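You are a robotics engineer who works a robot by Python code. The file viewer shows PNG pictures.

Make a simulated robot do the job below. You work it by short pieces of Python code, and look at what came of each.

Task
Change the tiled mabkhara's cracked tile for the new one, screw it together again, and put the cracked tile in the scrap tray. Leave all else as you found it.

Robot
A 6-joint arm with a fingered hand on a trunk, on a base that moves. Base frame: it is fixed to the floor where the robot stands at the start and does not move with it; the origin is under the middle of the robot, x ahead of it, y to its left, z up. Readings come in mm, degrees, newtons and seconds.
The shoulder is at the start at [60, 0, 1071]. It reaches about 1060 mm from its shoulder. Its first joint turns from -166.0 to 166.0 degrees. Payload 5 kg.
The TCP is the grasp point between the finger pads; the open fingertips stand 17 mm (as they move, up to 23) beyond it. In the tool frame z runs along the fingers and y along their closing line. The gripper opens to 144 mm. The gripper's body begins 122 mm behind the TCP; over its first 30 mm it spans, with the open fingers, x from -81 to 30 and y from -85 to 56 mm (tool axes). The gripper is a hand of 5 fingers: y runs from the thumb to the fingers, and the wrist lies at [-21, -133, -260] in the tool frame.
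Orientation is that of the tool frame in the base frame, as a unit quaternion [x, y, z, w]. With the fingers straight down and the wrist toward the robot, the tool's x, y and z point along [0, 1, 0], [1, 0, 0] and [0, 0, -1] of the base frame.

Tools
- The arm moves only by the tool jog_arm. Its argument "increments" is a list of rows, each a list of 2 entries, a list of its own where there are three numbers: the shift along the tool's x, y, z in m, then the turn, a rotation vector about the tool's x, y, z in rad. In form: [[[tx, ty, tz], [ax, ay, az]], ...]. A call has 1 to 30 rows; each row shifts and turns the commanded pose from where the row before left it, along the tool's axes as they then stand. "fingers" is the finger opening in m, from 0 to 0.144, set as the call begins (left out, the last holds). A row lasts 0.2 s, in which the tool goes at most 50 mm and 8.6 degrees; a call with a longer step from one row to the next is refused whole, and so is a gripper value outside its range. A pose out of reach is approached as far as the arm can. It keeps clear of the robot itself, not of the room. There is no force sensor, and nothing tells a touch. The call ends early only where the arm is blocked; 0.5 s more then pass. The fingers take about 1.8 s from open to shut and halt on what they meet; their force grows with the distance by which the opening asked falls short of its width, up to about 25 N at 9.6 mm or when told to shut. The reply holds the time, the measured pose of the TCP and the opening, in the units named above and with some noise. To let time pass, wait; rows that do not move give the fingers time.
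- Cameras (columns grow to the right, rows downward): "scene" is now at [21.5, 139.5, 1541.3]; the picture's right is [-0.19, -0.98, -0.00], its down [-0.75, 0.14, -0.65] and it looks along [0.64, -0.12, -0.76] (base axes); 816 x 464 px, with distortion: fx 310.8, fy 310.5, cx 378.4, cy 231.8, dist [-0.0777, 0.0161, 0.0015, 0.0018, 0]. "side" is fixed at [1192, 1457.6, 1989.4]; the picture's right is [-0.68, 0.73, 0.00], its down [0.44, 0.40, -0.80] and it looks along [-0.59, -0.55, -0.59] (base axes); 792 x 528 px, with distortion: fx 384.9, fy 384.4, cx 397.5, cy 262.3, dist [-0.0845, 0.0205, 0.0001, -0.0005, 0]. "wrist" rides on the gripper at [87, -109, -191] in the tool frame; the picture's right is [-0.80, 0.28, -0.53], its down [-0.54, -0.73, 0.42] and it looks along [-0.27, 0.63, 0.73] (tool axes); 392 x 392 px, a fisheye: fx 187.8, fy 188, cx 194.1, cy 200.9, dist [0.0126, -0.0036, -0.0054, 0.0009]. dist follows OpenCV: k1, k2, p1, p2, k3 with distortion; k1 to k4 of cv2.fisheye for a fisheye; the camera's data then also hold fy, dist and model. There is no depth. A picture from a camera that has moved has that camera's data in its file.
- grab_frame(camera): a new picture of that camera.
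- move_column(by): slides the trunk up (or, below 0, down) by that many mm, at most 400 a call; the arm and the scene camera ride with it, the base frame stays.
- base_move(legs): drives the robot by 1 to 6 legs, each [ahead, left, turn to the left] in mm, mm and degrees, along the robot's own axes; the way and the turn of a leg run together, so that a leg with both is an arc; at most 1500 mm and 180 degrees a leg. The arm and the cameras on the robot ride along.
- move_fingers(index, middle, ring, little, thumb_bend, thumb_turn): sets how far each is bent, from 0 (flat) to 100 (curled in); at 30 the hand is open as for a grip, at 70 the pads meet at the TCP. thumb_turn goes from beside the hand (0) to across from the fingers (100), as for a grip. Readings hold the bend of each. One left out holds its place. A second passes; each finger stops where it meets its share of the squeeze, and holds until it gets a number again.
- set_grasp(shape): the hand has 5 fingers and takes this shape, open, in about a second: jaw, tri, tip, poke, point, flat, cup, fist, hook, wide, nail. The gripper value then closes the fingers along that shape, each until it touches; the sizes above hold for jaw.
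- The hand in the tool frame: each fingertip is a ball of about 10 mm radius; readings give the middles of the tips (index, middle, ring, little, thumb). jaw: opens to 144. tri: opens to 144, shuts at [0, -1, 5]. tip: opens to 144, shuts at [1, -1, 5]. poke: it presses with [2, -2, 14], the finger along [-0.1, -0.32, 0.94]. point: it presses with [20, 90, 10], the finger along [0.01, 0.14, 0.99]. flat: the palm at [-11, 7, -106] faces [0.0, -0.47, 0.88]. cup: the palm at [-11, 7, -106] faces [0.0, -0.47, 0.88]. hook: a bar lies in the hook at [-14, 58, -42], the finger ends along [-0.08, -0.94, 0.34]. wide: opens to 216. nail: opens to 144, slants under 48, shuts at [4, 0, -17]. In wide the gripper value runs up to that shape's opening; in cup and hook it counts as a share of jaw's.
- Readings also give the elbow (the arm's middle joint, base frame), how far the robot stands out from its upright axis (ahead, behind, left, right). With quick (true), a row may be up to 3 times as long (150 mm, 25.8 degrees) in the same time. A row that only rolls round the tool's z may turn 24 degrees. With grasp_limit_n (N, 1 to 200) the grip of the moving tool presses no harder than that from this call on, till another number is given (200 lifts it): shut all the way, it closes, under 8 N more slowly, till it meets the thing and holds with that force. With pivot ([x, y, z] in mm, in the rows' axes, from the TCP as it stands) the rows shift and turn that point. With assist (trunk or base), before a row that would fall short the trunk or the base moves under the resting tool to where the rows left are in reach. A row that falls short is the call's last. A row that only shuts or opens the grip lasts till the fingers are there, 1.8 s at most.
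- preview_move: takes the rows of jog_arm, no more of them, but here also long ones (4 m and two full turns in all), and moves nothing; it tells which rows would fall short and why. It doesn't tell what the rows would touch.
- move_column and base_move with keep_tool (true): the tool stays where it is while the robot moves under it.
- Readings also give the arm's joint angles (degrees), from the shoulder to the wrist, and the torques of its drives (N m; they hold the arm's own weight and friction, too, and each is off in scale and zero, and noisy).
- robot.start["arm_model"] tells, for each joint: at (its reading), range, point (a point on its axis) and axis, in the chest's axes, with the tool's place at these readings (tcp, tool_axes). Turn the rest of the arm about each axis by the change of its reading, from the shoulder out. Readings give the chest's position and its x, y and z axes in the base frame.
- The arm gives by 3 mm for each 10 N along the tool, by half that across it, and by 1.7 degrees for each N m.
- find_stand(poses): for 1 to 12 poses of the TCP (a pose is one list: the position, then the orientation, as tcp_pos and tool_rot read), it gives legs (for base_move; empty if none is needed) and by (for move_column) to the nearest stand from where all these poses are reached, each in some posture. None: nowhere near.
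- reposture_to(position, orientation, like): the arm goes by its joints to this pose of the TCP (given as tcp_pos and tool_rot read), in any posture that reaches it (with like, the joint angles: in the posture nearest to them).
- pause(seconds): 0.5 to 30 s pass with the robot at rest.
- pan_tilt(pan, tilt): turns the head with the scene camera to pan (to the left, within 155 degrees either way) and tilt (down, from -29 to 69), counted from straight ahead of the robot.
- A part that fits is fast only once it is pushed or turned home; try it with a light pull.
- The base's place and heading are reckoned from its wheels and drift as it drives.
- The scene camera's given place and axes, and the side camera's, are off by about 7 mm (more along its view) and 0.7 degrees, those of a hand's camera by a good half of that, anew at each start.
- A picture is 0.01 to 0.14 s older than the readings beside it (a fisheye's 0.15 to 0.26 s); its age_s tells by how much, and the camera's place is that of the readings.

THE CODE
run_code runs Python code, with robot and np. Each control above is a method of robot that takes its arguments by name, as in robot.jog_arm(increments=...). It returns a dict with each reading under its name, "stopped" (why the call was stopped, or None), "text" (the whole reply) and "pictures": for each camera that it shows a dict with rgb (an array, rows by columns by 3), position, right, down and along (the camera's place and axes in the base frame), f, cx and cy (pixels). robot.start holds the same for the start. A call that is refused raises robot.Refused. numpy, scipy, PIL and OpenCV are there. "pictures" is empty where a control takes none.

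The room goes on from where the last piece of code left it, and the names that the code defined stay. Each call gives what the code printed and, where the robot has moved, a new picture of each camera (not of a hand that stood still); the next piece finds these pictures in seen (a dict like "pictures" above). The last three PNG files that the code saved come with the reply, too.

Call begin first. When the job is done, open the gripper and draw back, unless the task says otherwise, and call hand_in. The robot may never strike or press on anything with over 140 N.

Request:
begin()

```text
The code runs in /workdir/runs/start0.
time_s: 0.0
tcp_pos: [383.8, -335.3, 1037.3]
tool_rot: [0.707, 0.707, -0.001, 0.0]
width: 143.7
shape: jaw
bend: [30.0, 30.0, 30.0, 30.0, 30.0, 97.0]
fingertips: [[9.5, 80.7, 4.9], [-15.6, 81.7, 6.2], [-39.1, 82.8, -0.6], [-60.7, 80.1, -25.9], [1.0, -82.6, 2.2]]
joint angles: [61.7, -4.4, 0.0, 118.1, 23.4, 63.7, -99.8]
joint torques: [-0.52, -17.06, -0.66, -15.29, 2.43, 0.36, 0.06]
elbow: [63.1, -8.9, 1424.9]
trunk travel left (down, up): [-480.0, 110.0]
robot x, y, heading: [-0.6, -0.0, 0.0]
stands out: [492.0, 319.0, 319.0, 423.0]
chest position: [0.6, 0.2, 1070.7]
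chest axes: [[1.0, 0.0, -0.0002], [0.0, 1.0, 0.0004], [0.0002, -0.0004, 1.0]]
head pan, tilt: [-10.9, 49.6]
at 0 s; pictures: scene, wrist, side
```

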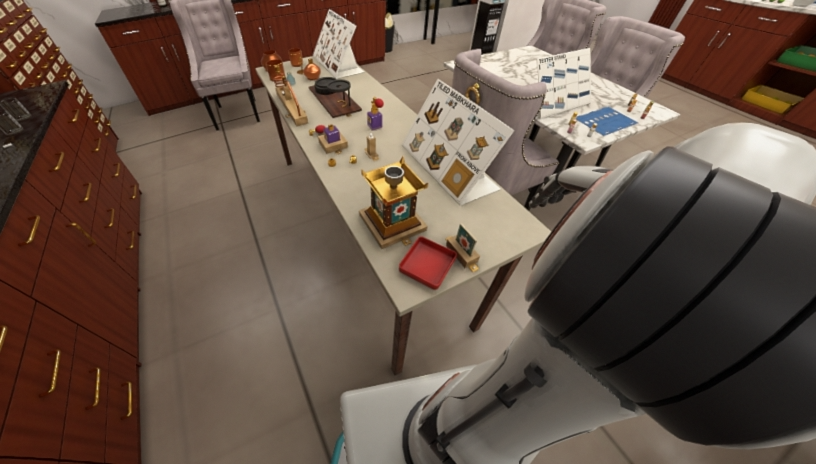

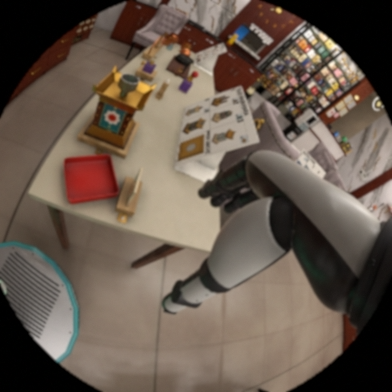

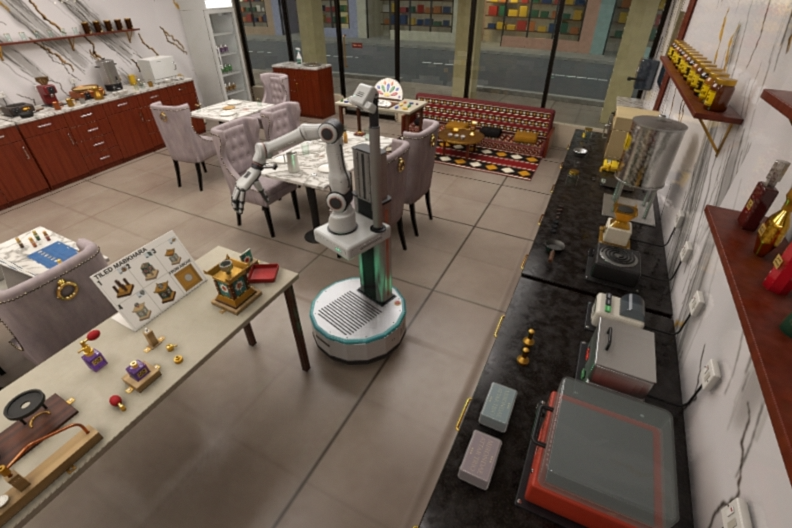

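```python
import numpy as np, cv2
from PIL import Image
print(robot.start.keys())
print(robot.start['arm_model'])
P=robot.start['pictures']
for k,v in P.items(): print(k,{a:(b if a!='rgb' else b.shape) for a,b in v.items()})
def crop(p,x0,y0,x1,y1,s,name):
    im=Image.fromarray(p['rgb'][y0:y1,x0:x1]).resize((int((x1-x0)*s),int((y1-y0)*s)),Image.LANCZOS); im.save(name)
crop(P['scene'],340,60,540,300,5,'a.png')
crop(P['side'],80,210,300,350,5,'b.png')
crop(P['wrist'],40,50,280,240,5,'c.png')
```

```text
dict_keys(['stopped', 'text', 'time_s', 'tcp_pos', 'tool_rot', 'width', 'shape', 'bend', 'fingertips', 'joint angles', 'joint torques', 'elbow', 'trunk travel left (down, up)', 'robot x, y, heading', 'stands out', 'chest position', 'chest axes', 'head pan, tilt', 'pictures', 'arm_model'])
{'at': [61.73, -4.39, 0.0, 118.11, 23.37, 63.69, -99.83], 'range': [[-164.0, 164.0], [-84.0, 118.0], [0.0, 0.0], [2.0, 147.0], [-164.0, 164.0], [-164.0, 164.0], [-172.0, 172.0]], 'point': [[59.8, 0.4, -171.4], [59.8, 0.4, 0.3], [55.9, 7.6, 106.1], [65.4, -9.9, 355.9], [129.8, -129.7, 339.0], [250.8, -354.7, 226.9], [292.9, -354.7, 171.0]], 'axis': [[0.0002, -0.0004, -1.0], [0.8807, 0.4737, 0.0], [0.0, 0.0, 0.0], [0.8807, 0.4737, 0.0], [0.4338, -0.8065, -0.4018], [0.9824, -0.1484, 0.1135], [0.6014, -0.0007, -0.799]], 'slides': [False, False, False, False, False, False, False], 'tcp': [384.0, -333.6, -33.4], 'tool_axes': [[0.0006, 1.0, -0.0005], [1.0, -0.0006, -0.0006], [-0.0006, -0.0005, -1.0]]}
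scene {'position': array([  21.5,  139.5, 1541.3]), 'right': array([-1.898e-01, -9.818e-01, -4.000e-04]), 'down': array([-0.7476,  0.1448, -0.6481]), 'along': array([ 0.6364, -0.1228, -0.7615]), 'f': 310.8, 'cx': 378.4, 'cy': 231.8, 'fy': 310.5, 'dist': array([-0.0777,  0.0161,  0.0015,  0.0018,  0.    ]), 'model': 'radial', 'age_s': 0.046, 'rgb': (464, 816, 3)}
wrist {'position': array([ 276.5, -246.5, 1226.9]), 'right': array([ 0.2834, -0.7964,  0.5343]), 'down': array([-0.7262, -0.5421, -0.4229]), 'along': array([ 0.6265, -0.2681, -0.7319]), 'f': 187.8, 'cx': 194.1, 'cy': 200.9, 'fy': 188.0, 'dist': array([ 0.0126, -0.0036, -0.0054,  0.0009]), 'model': 'fisheye', 'age_s': 0.194, 'rgb': (392, 392, 3)}
side {'position': array([1192. , 1457.6, 1989.4]), 'right': array([-0.6804,  0.7329,  0.    ]), 'down': array([ 0.4355,  0.4043, -0.8043]), 'along': array([-0.5894, -0.5472, -0.5943]), 'f': 384.9, 'cx': 397.5, 'cy': 262.3, 'fy': 384.4, 'dist': array([-0.0845,  0.0205,  0.0001, -0.0005,  0.    ]), 'model': 'radial', 'age_s': 0.014, 'rgb': (528, 792, 3)}
at 0 s; pictures: a.png, b.png, c.png
```

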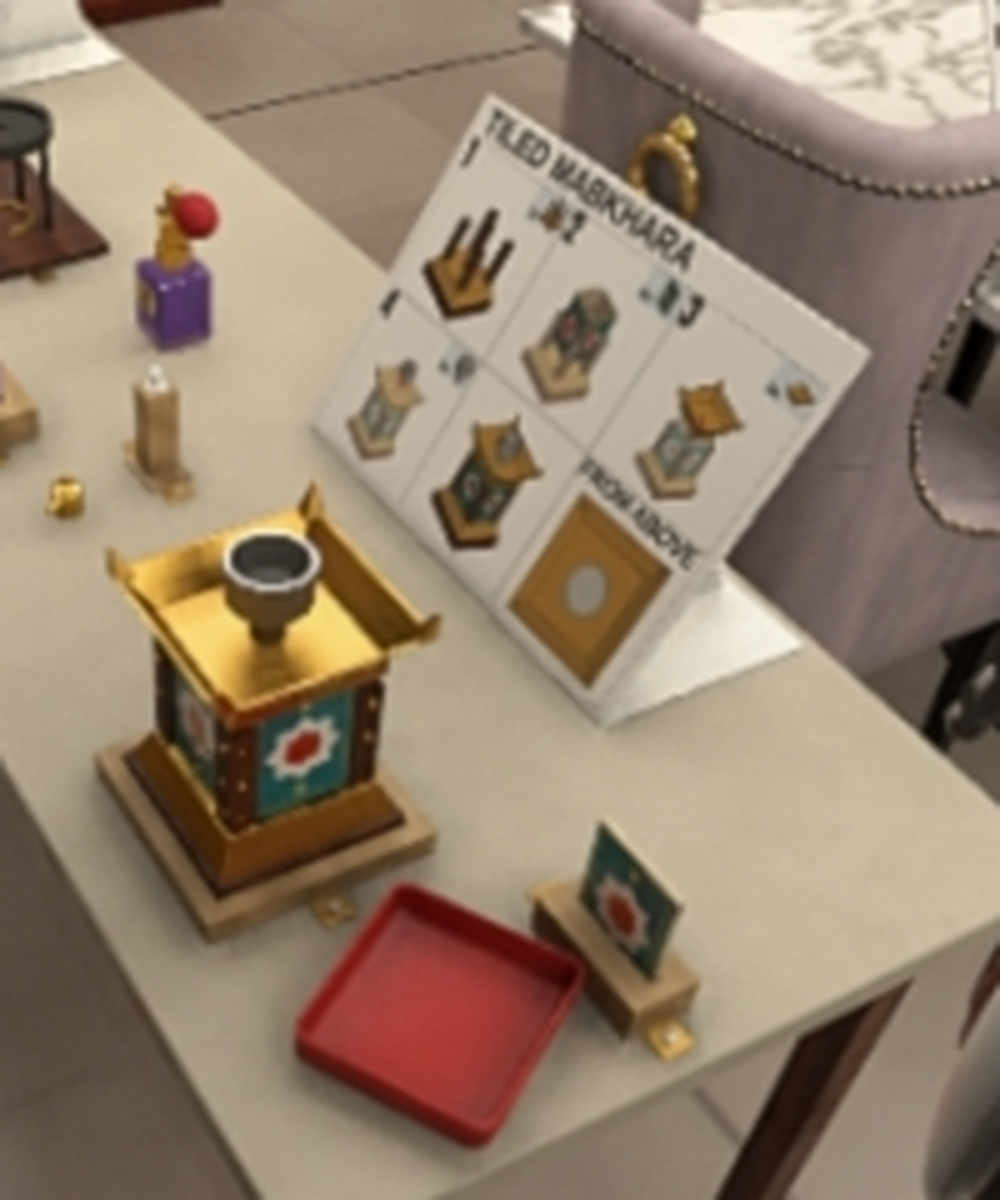

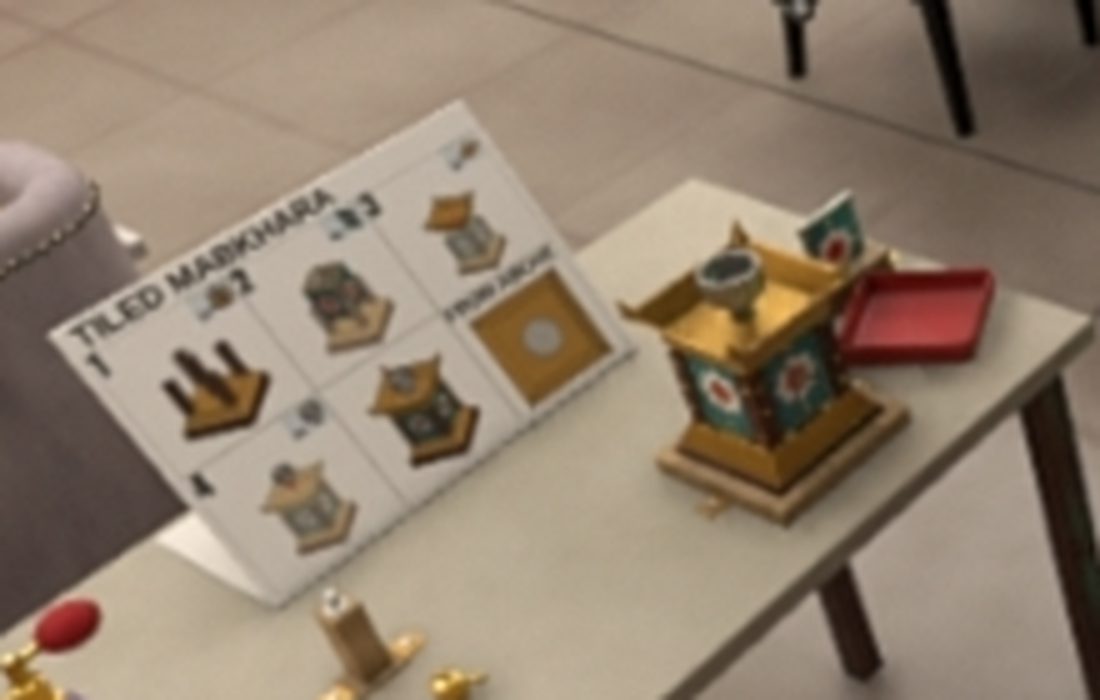

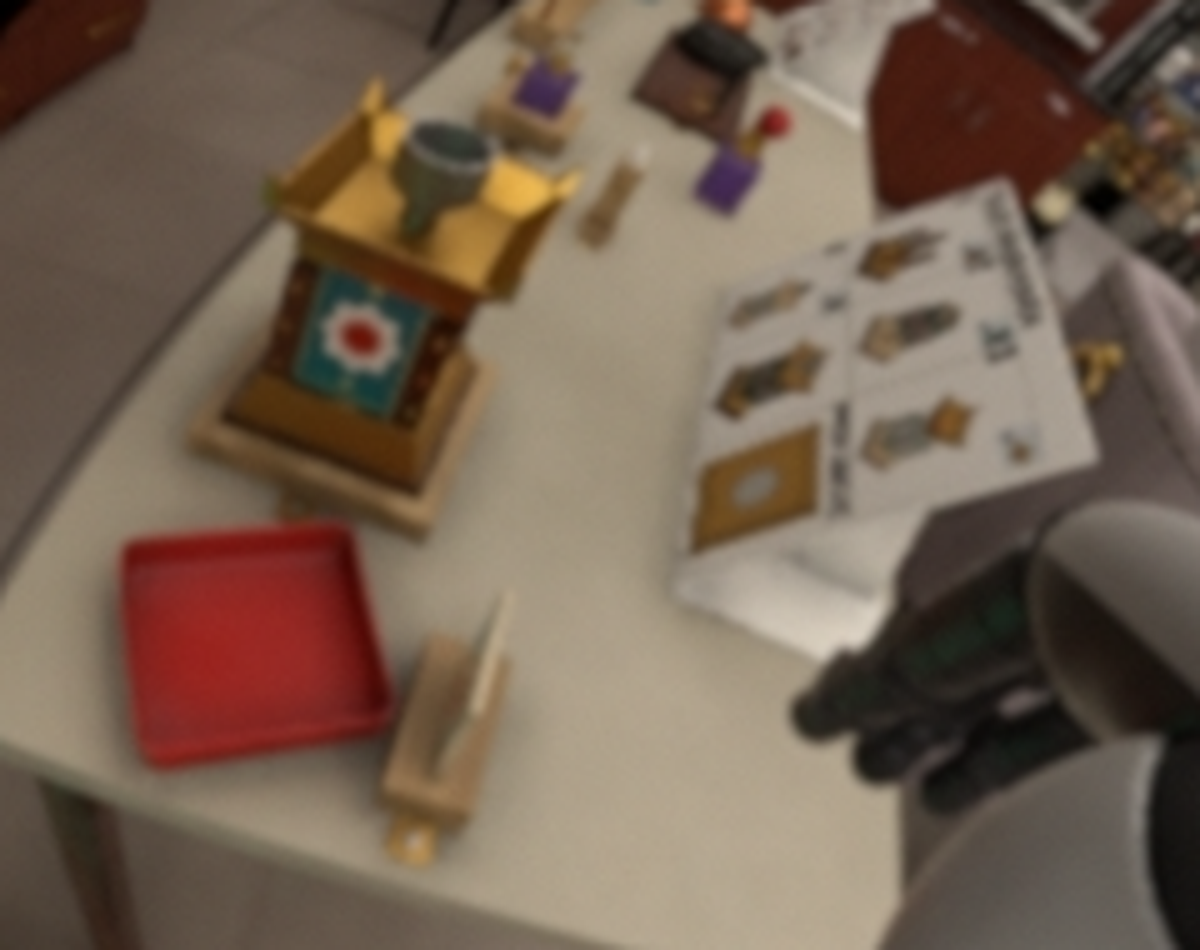

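```python
from scipy.spatial.transform import Rotation as Rot
from scipy.optimize import least_squares
np.set_printoptions(precision=1,suppress=True,linewidth=150)
def camR(p):
    R=np.array([p['right'],p['down'],p['along']],float)
    u,s,vt=np.linalg.svd(R); return u@vt
def Kmat(p): return np.array([[p['f'],0,p['cx']],[0,p['fy'],p['cy']],[0,0,1.]])
def proj(p,X):
    X=np.atleast_2d(np.array(X,float)); c=(X-p['position'])@camR(p).T
    if p['model']=='fisheye':
        r=np.hypot(c[:,0],c[:,1]); th=np.arctan2(r,c[:,2]); k=p['dist']
        td=th*(1+k[0]*th**2+k[1]*th**4+k[2]*th**6+k[3]*th**8)
        return np.c_[p['f']*td*c[:,0]/r+p['cx'],p['fy']*td*c[:,1]/r+p['cy']]
    uv,_=cv2.projectPoints(c.reshape(-1,1,3),np.zeros(3),np.zeros(3),Kmat(p),np.array(p['dist'],float))
    return uv.reshape(-1,2)
def ray(p,u,v):
    if p['model']=='fisheye':
        x=(u-p['cx'])/p['f'];y=(v-p['cy'])/p['fy'];td=np.hypot(x,y);k=p['dist'];th=td
        for i in range(20): th=td/(1+k[0]*th**2+k[1]*th**4+k[2]*th**6+k[3]*th**8)
        d=np.array([np.sin(th)*x/td,np.sin(th)*y/td,np.cos(th)])
    else:
        q=cv2.undistortPointsIter(np.array([[[u,v]]],float),Kmat(p),np.array(p['dist'],float),None,None,(3,100,1e-9)).ravel()
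        d=np.array([q[0],q[1],1.]);d/=np.linalg.norm(d)
    return camR(p).T@d
def tri(obs):
    A=np.zeros((3,3));b=np.zeros(3)
    for p,u,v in obs:
        d=ray(p,u,v);M=np.eye(3)-np.outer(d,d);A+=M;b+=M@p['position']
    X=np.linalg.solve(A,b)
    return X,[np.round(proj(p,X)[0]-[u,v],1) for p,u,v in obs]
def onz(p,u,v,z):
    d=ray(p,u,v);return p['position']+d*(z-p['position'][2])/d[2]
S=lambda x,y:(P['scene'],340+x/5-.5,60+y/5-.5)
D=lambda x,y:(P['side'],80+x/5-.5,210+y/5-.5)
W=lambda x,y:(P['wrist'],40+x/5-.5,50+y/5-.5)
print('cup',tri([S(272,560),D(728,268),W(450,148)]))
print('horn ++',tri([S(112,552),D(730,348),W(375,85)]))
print('horn +-',tri([S(314,484),D(620,305),W(575,175)]))
print('base -+',tri([S(212,938),D(908,425),W(195,442)]))
print('board',tri([S(605,724),D(635,352),W(680,592)]))
print('board top',tri([S(872,352),D(460,100),W(1097,460)]))
print('board top',tri([S(490,94),D(50,335),W(1005,180)]))
print('tile top',tri([S(607,820),D(800,228),W(510,592)]))
print('screw',tri([S(670,1036),W(413,840)]))
print('tray',tri([S(298,1035),D(975,350),W(125,548)]))
```

```text
cup (array([716.9, -42.7, 972.1]), [array([ 0.7, -0.8]), array([0. , 0.3]), array([-0.9,  0.1])])
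horn ++ (array([764.1,  44.8, 955.7]), [array([ 0.6, -1. ]), array([0.1, 0.2]), array([-0.9,  0.3])])
horn +- (array([803.8, -89.6, 954.8]), [array([ 0.5, -0. ]), array([-0.1,  0.2]), array([-0.3, -0.3])])
base -+ (array([617.8,  14.5, 757.6]), [array([-0.4, -1.5]), array([-0.1, -0.1]), array([-1. ,  1.5])])
board (array([ 753.9, -304.9,  754.3]), [array([ 0.1, -0.5]), array([-0.6, -0.3]), array([-1.2,  0.7])])
board top (array([ 790.6, -444.2, 1020.4]), [array([0.3, 0. ]), array([-0.3, -0.3]), array([-0.8,  0. ])])
board top (array([1192.3, -324.9, 1021.2]), [array([0.4, 0.2]), array([-0.6, -0.5]), array([-0.7, -0.1])])
tile top (array([ 579.1, -217.8,  860.6]), [array([ 0.3, -0.9]), array([0. , 0.1]), array([-0.8,  0.6])])
screw (array([ 487.8, -245.4,  754.8]), [array([-0.2, -0.4]), array([-0.1,  0.5])])
tray (array([519.1, -16.9, 776.7]), [array([-0.6, -0.6]), array([-0.5, -0.1]), array([-0.9,  1.2])])
at 0 s; pictures: none, as the robot has not moved
```

```python
def grab(cam,n=1):
    ims=[];ps=[]
    for i in range(n):
        p=robot.grab_frame(camera=cam)['pictures'][cam]; ims.append(p['rgb'].astype(float)); ps.append(p)
    q=dict(p); q['rgb']=np.clip(np.mean(ims,0)+.5,0,255).astype(np.uint8)
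    for k in ['position','right','down','along']: q[k]=np.mean([x[k] for x in ps],0)
    return q
d0=grab('side',4); s0=grab('scene',4)
crop(d0,200,240,290,320,12,'a.png')
crop(s0,350,150,440,250,10,'b.png')
crop(d0,220,70,440,370,4,'c.png')
```

```text
at 0 s; pictures: a.png, b.png, c.png
```

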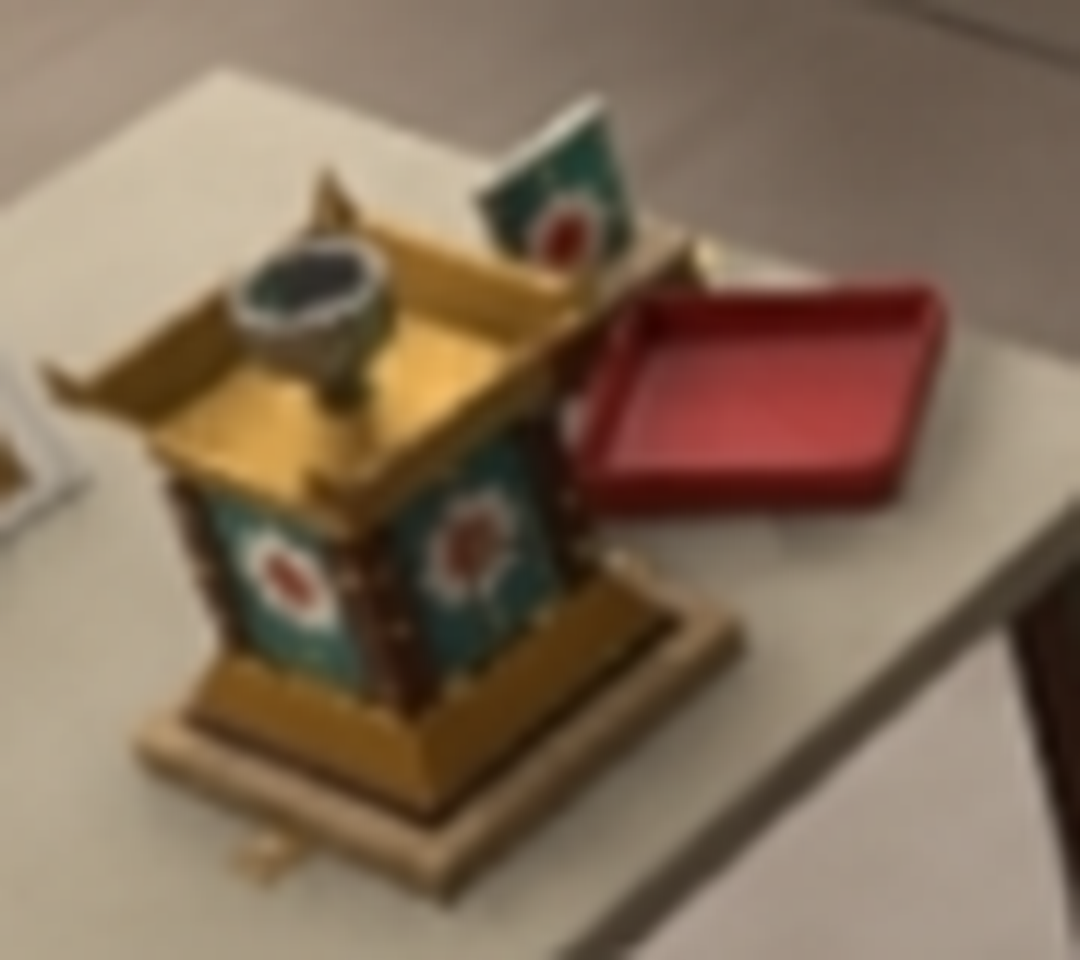

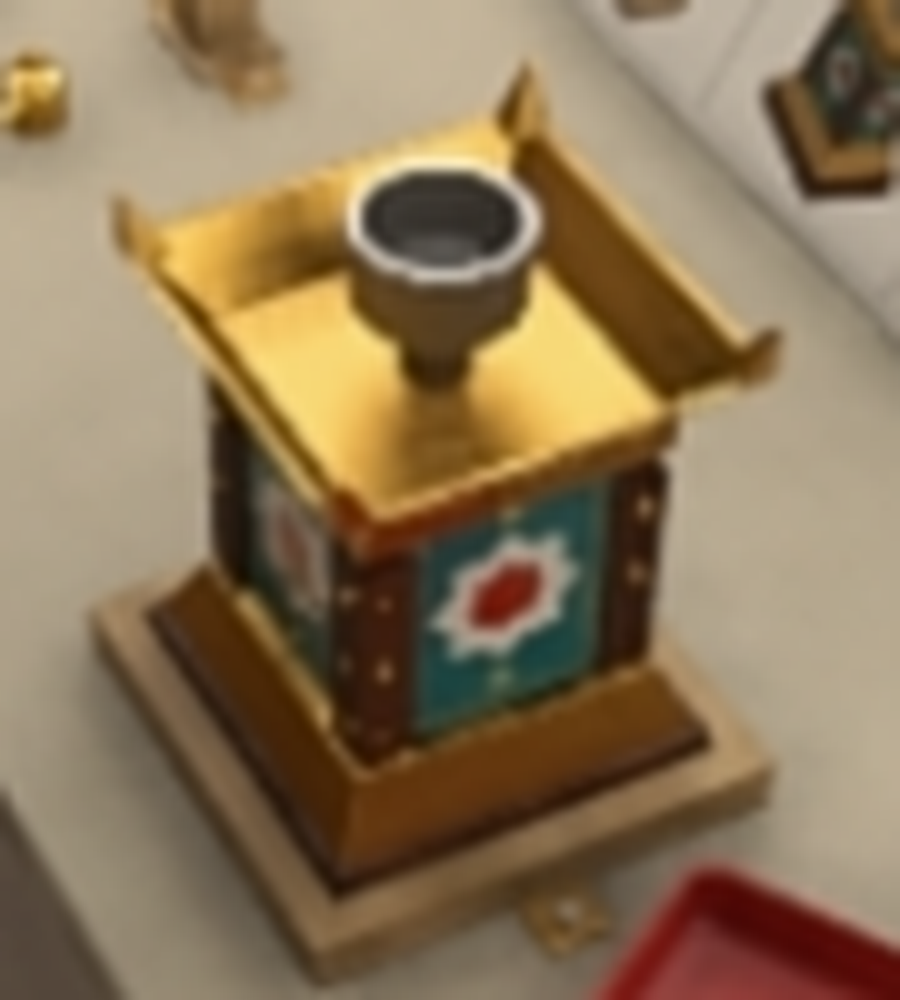

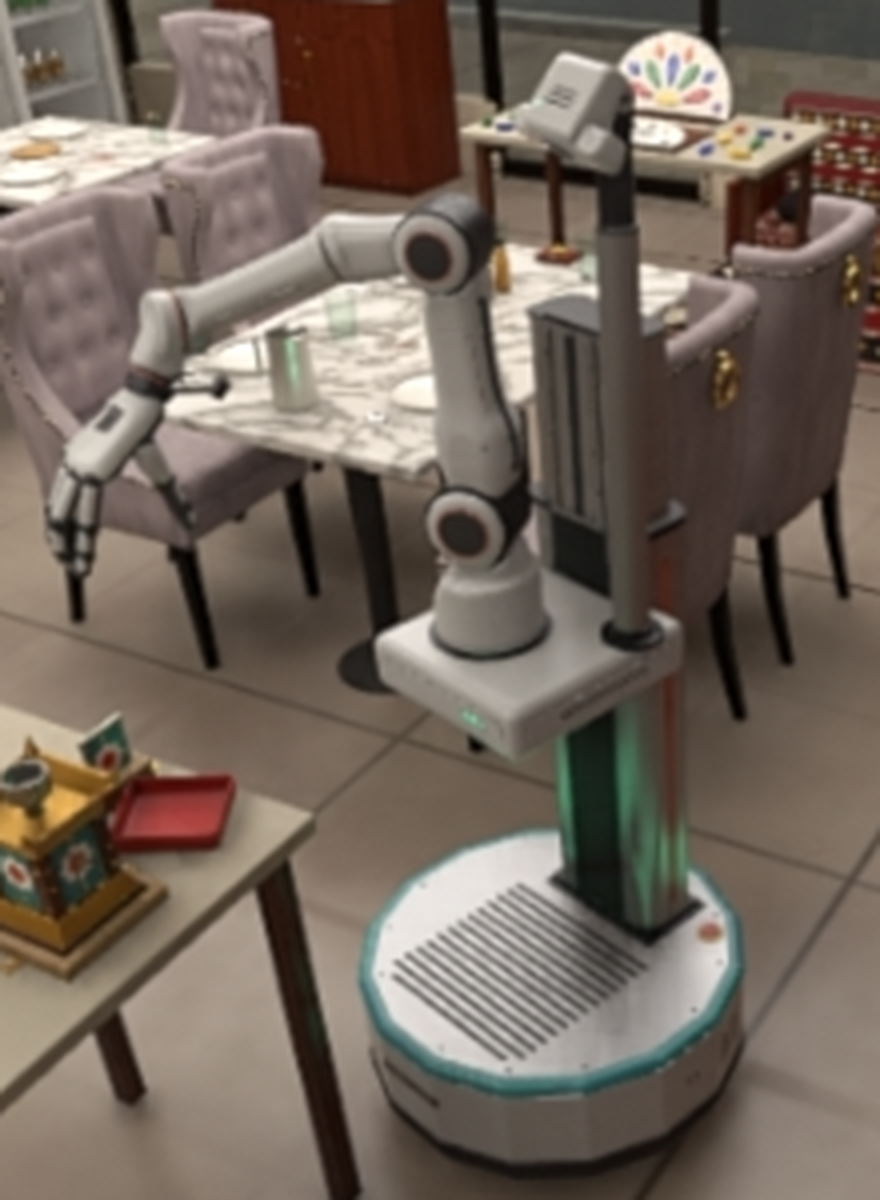

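```python
for n,u,v,z in [('table near corner',400,314,750),('near right',551,231,750),('far left',256,68,750),('leg',397,374,0),('leg2',473,331,0),('leg far',289,165,0),('cab',138,300,0),('cab',140,440,0),('cab',139,190,0),('plate',342,393,820),('plate',475,366,820)]:
    print(n,onz(s0,u,v,z))
for n,u,v,z in [('corner',298,275,750),('edge',0,527,750),('leg',307,370,0),('counter',523,277,900),('counter',425,510,900)]:
    print(n,onz(d0,u,v,z))
print(tri([(s0,342,393),(d0,220+512/4,70+722/4)]))
```

```text
table near corner [381.1  10.1 750. ]
near right [ 574.7 -568.5  750. ]
far left [2210.5  528.8  750. ]
leg [424.3 -26.9   0. ]
leg2 [ 555.1 -460.9    0. ]
leg far [2145.4  466.8    0. ]
cab [1070.  1343.4    0. ]
cab [ 342.1 1136.8    0. ]
cab [2088.5 1643.8    0. ]
plate [193.5 186.4 820. ]
plate [ 191.9 -115.1  820. ]
corner [397.4  12.1 750. ]
edge [1714.1  352.5  750. ]
leg [455.4 -11.    0. ]
counter [-195.8  951.8  900. ]
counter [ 855.3 1242.5  900. ]
(array([182.5, 180.8, 875.4]), [array([ 0.9, -1.4]), array([0.6, 0. ])])
at 0 s; pictures: none, as the robot has not moved
```

```python
class St: pass
st=St(); st.r=robot.start
st.p=np.array(robot.start['tcp_pos'],float); st.R=Rot.from_quat(robot.start['tool_rot'])
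def sync(r=None):
    r=r or st.r; st.r=r; st.p=np.array(r['tcp_pos'],float); st.R=Rot.from_quat(r['tool_rot'])
def Rdown(yaw):  # tool z down, tool y (thumb->fingers) along azimuth yaw
    a=np.radians(yaw); y=np.array([np.cos(a),np.sin(a),0]); z=np.array([0,0,-1.]); return Rot.from_matrix(np.c_[np.cross(y,z),y,z])
def rows_for(poses,p,R):
    rows=[]
    for q,Q in poses:
        rows.append([(R.inv().apply(q-p)/1000).tolist(),(R.inv()*Q).as_rotvec().tolist()]); p,R=q,Q
    return rows
def interp(p0,R0,p1,R1,step=35,ang=7):
    rv=(R0.inv()*R1).as_rotvec()
    n=max(1,int(np.ceil(max(np.linalg.norm(p1-p0)/step,np.degrees(np.linalg.norm(rv))/ang))))
    return [(p0+(p1-p0)*i/n,R0*Rot.from_rotvec(rv*i/n)) for i in range(1,n+1)]
def show(r=None):
    r=r or st.r
    e=np.degrees((Rot.from_quat(r['tool_rot'])*st.R.inv()).as_rotvec())
    print('t',r['time_s'],'tcp',r['tcp_pos'],'err',np.array(r['tcp_pos'])-st.p,e,'w',r['width'],'q',r['joint angles'],'stop',r['stopped'])
def runposes(poses,verbose=True,**kw):
    for i in range(0,len(poses),30):
        ch=poses[i:i+30]
        r=robot.jog_arm(increments=rows_for(ch,st.p,st.R),**kw); st.r=r
        st.p,st.R=ch[-1]
        if r['stopped']:
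            print('STOPPED',r['text']); show(); sync(r); return r
    if verbose: show()
    return r
def goto(p=None,R=None,step=35,ang=7,**kw):
    p=st.p if p is None else np.array(p,float); R=st.R if R is None else R
    return runposes(interp(st.p,st.R,p,R,step,ang),**kw)
def rel(d,**kw): return goto(st.p+np.array(d,float),**kw)
r=goto([360,-200,1150],Rdown(0))
print(r['text'])
```

```text
t 1.6 tcp [364.6, -223.7, 1129.0] err [  4.6 -23.7 -21. ] [-0.2  0.   0. ] w 143.7 q [55.0, -24.9, 0.0, 123.1, 12.9, 74.1, -86.2] stop None
time_s: 1.6
tcp_pos: [364.6, -223.7, 1129.0]
tool_rot: [0.707, 0.707, -0.001, 0.001]
width: 143.7
shape: jaw
bend: [30.0, 30.0, 30.0, 30.0, 30.0, 97.0]
fingertips: [[9.5, 80.7, 4.9], [-15.6, 81.7, 6.2], [-39.1, 82.8, -0.6], [-60.7, 80.1, -25.9], [1.0, -82.6, 2.2]]
joint angles: [55.0, -24.9, 0.0, 123.1, 12.9, 74.1, -86.2]
joint torques: [-0.43, -8.63, -0.69, -15.92, 2.27, -0.06, 0.14]
elbow: [-5.2, 92.6, 1406.4]
out of reach, approached as far as the arm can: row 6 (row 6: the arm would meet the robot's body; short by 30.0 mm and 0.0 degrees)
joints allow a turn about the tool's z of: [0.0, -70.0]
trunk travel left (down, up): [-480.0, 110.0]
robot x, y, heading: [-0.6, -0.0, 0.0]
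stands out: [472.0, 319.0, 319.0, 319.0]
chest position: [0.4, 0.6, 1070.7]
chest axes: [[1.0, 0.0, 0.0], [0.0, 1.0, 0.0], [0.0, 0.0, 1.0]]
head pan, tilt: [-10.9, 49.6]
at 2 s; pictures: scene, wrist, side
```

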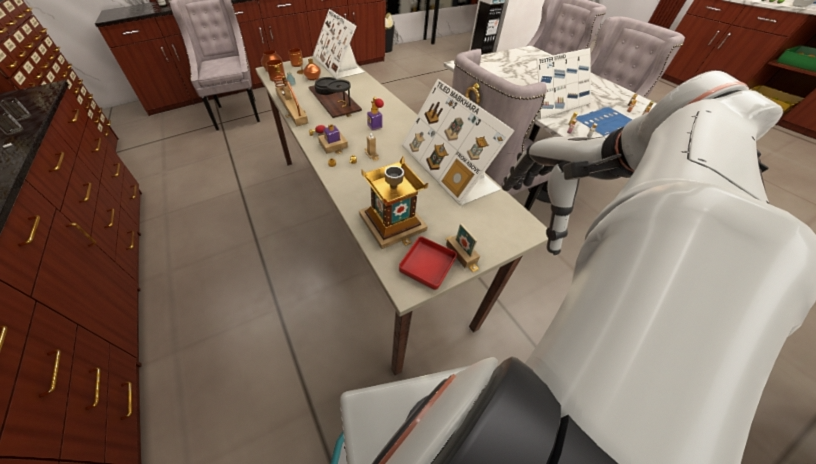

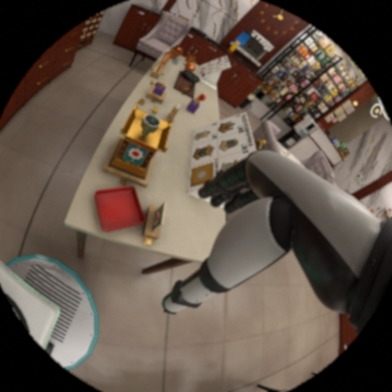

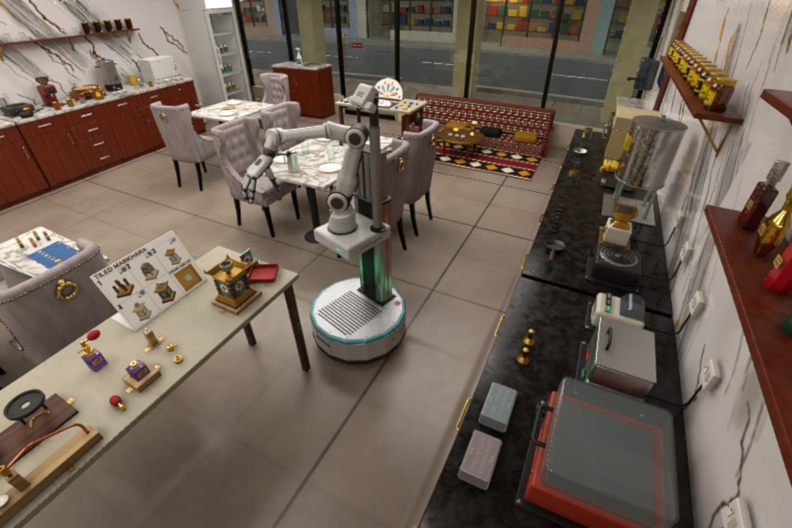

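```python
def runposes(poses,verbose=True,**kw):
    for i in range(0,len(poses),30):
        ch=poses[i:i+30]
        r=robot.jog_arm(increments=rows_for(ch,st.p,st.R),**kw); st.r=r
        st.p,st.R=ch[-1]
        if r['stopped'] or 'out of reach' in r['text']:
            print('STOPPED',r['text']); show(); sync(r); st.bad=True; return r
    st.bad=False
    if verbose: show()
    return r
r=robot.base_move(legs=[[0,345,0],[560,145,0],[0,0,-74]]); print(r['text'])
r=robot.pan_tilt(pan=-12,tilt=45); sync(r)
```

```text
time_s: 9.9
tcp_pos: [440.7, 83.9, 1128.3]
tool_rot: [0.992, 0.129, 0.0, 0.0]
width: 143.7
shape: jaw
bend: [30.0, 30.0, 30.0, 30.0, 30.0, 97.0]
fingertips: [[9.5, 80.7, 4.9], [-15.6, 81.7, 6.2], [-39.1, 82.8, -0.6], [-60.7, 80.1, -25.9], [1.0, -82.6, 2.2]]
joint angles: [55.1, -24.9, 0.0, 123.1, 12.9, 74.3, -86.4]
joint torques: [-1.07, -9.35, -0.44, -16.46, 2.33, -0.21, 0.17]
elbow: [652.5, 523.0, 1407.8]
trunk travel left (down, up): [-480.0, 110.0]
robot x, y, heading: [559.8, 492.0, -75.3]
stands out: [472.0, 319.0, 319.0, 319.0]
chest position: [563.0, 492.6, 1070.3]
chest axes: [[0.2577, -0.9662, 0.0], [0.9662, 0.2577, 0.0], [0.0, 0.0, 1.0]]
head pan, tilt: [-10.9, 49.6]
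at 11 s; pictures: scene, wrist, side
```

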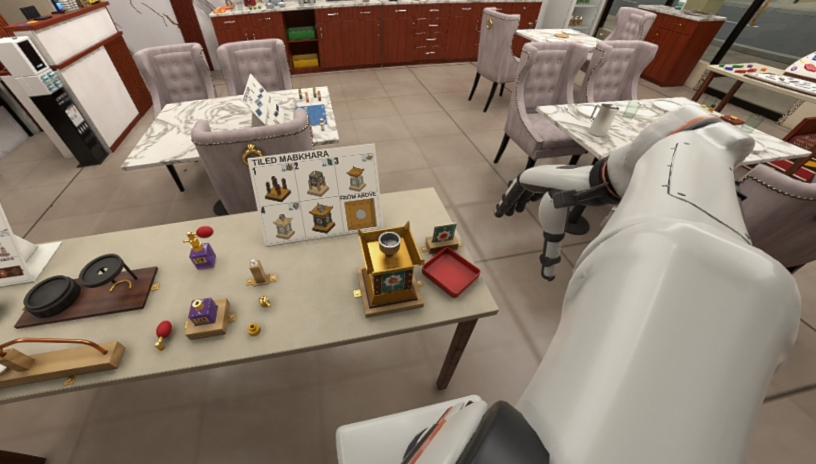

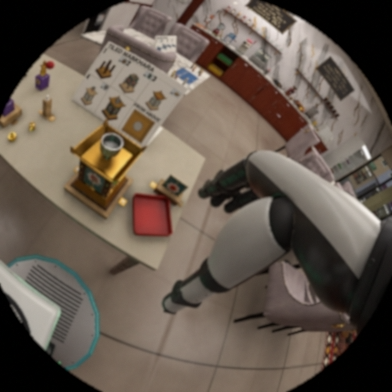

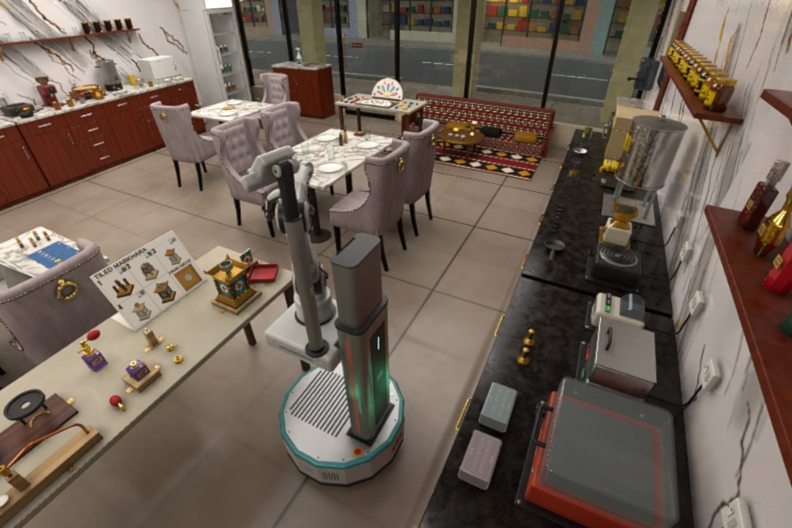

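```python
s1=grab('scene',4); w1=grab('wrist',3)
crop(s1,240,135,400,255,7,'a.png')
crop(s1,340,205,500,325,7,'b.png')
print(proj(s1,[716.9,-42.7,972.1]),proj(w1,[716.9,-42.7,972.1]))
```

```text
[[384.  239.3]] [[104.3 137.9]]
at 11 s; pictures: a.png, b.png
```

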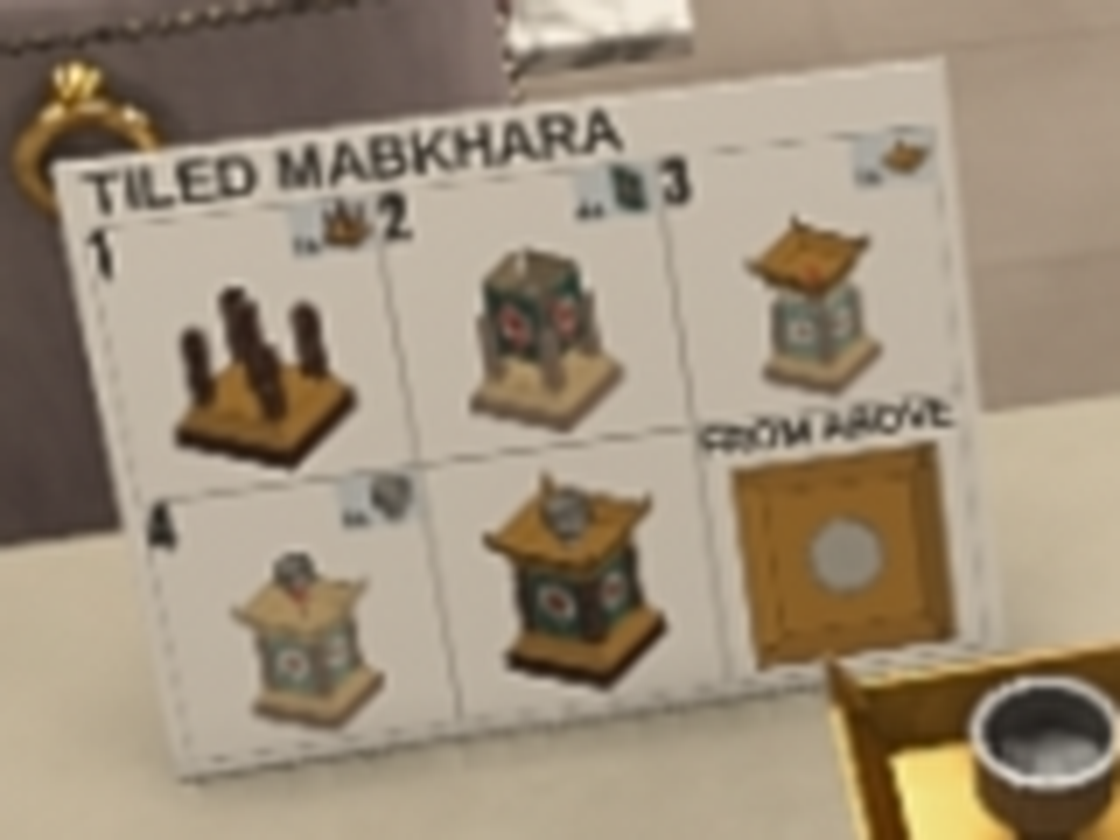

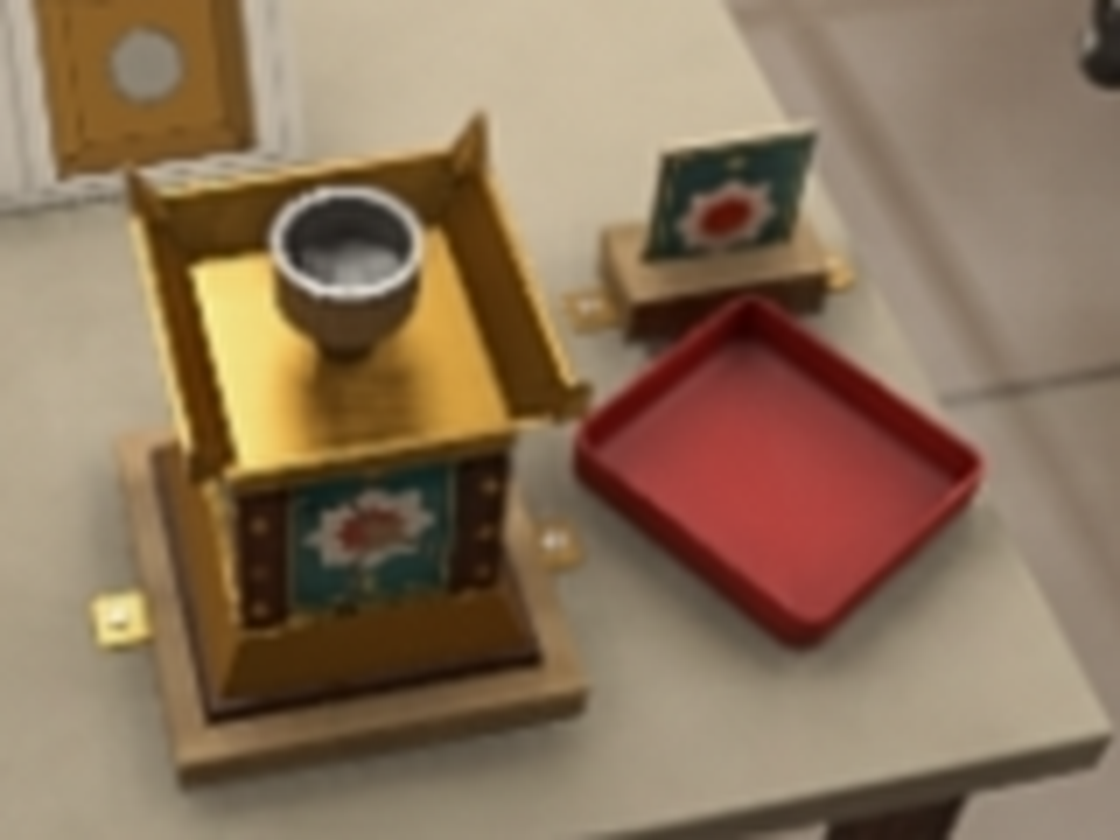

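```python
r=robot.move_column(by=-260); r=robot.pan_tilt(pan=-12,tilt=35); sync(r); print(r['text'])
s2=grab('scene',4); w2=grab('wrist',3)
crop(s2,320,175,520,335,6,'a.png')
crop(w2,20,40,220,240,5,'b.png')
```

```text
time_s: 15.8
tcp_pos: [441.8, 82.9, 868.5]
tool_rot: [0.992, 0.129, -0.001, 0.0]
width: 143.7
shape: jaw
bend: [30.0, 30.0, 30.0, 30.0, 30.0, 97.0]
fingertips: [[9.5, 80.7, 4.9], [-15.6, 81.7, 6.2], [-39.1, 82.8, -0.6], [-60.7, 80.1, -25.9], [1.0, -82.6, 2.2]]
joint angles: [54.9, -25.0, 0.0, 123.3, 13.0, 73.9, -86.2]
joint torques: [-0.73, -8.75, -0.07, -16.27, 2.32, -0.14, 0.19]
elbow: [652.7, 522.0, 1148.5]
trunk travel left (down, up): [-220.0, 370.0]
robot x, y, heading: [559.8, 492.0, -75.2]
stands out: [472.0, 319.0, 319.0, 319.0]
chest position: [563.5, 492.1, 811.8]
chest axes: [[0.2585, -0.966, 0.0], [0.966, 0.2585, 0.0], [0.0, 0.0, 1.0]]
head pan, tilt: [-12.0, 34.9]
at 16 s; pictures: scene, wrist, side, a.png, b.png
```

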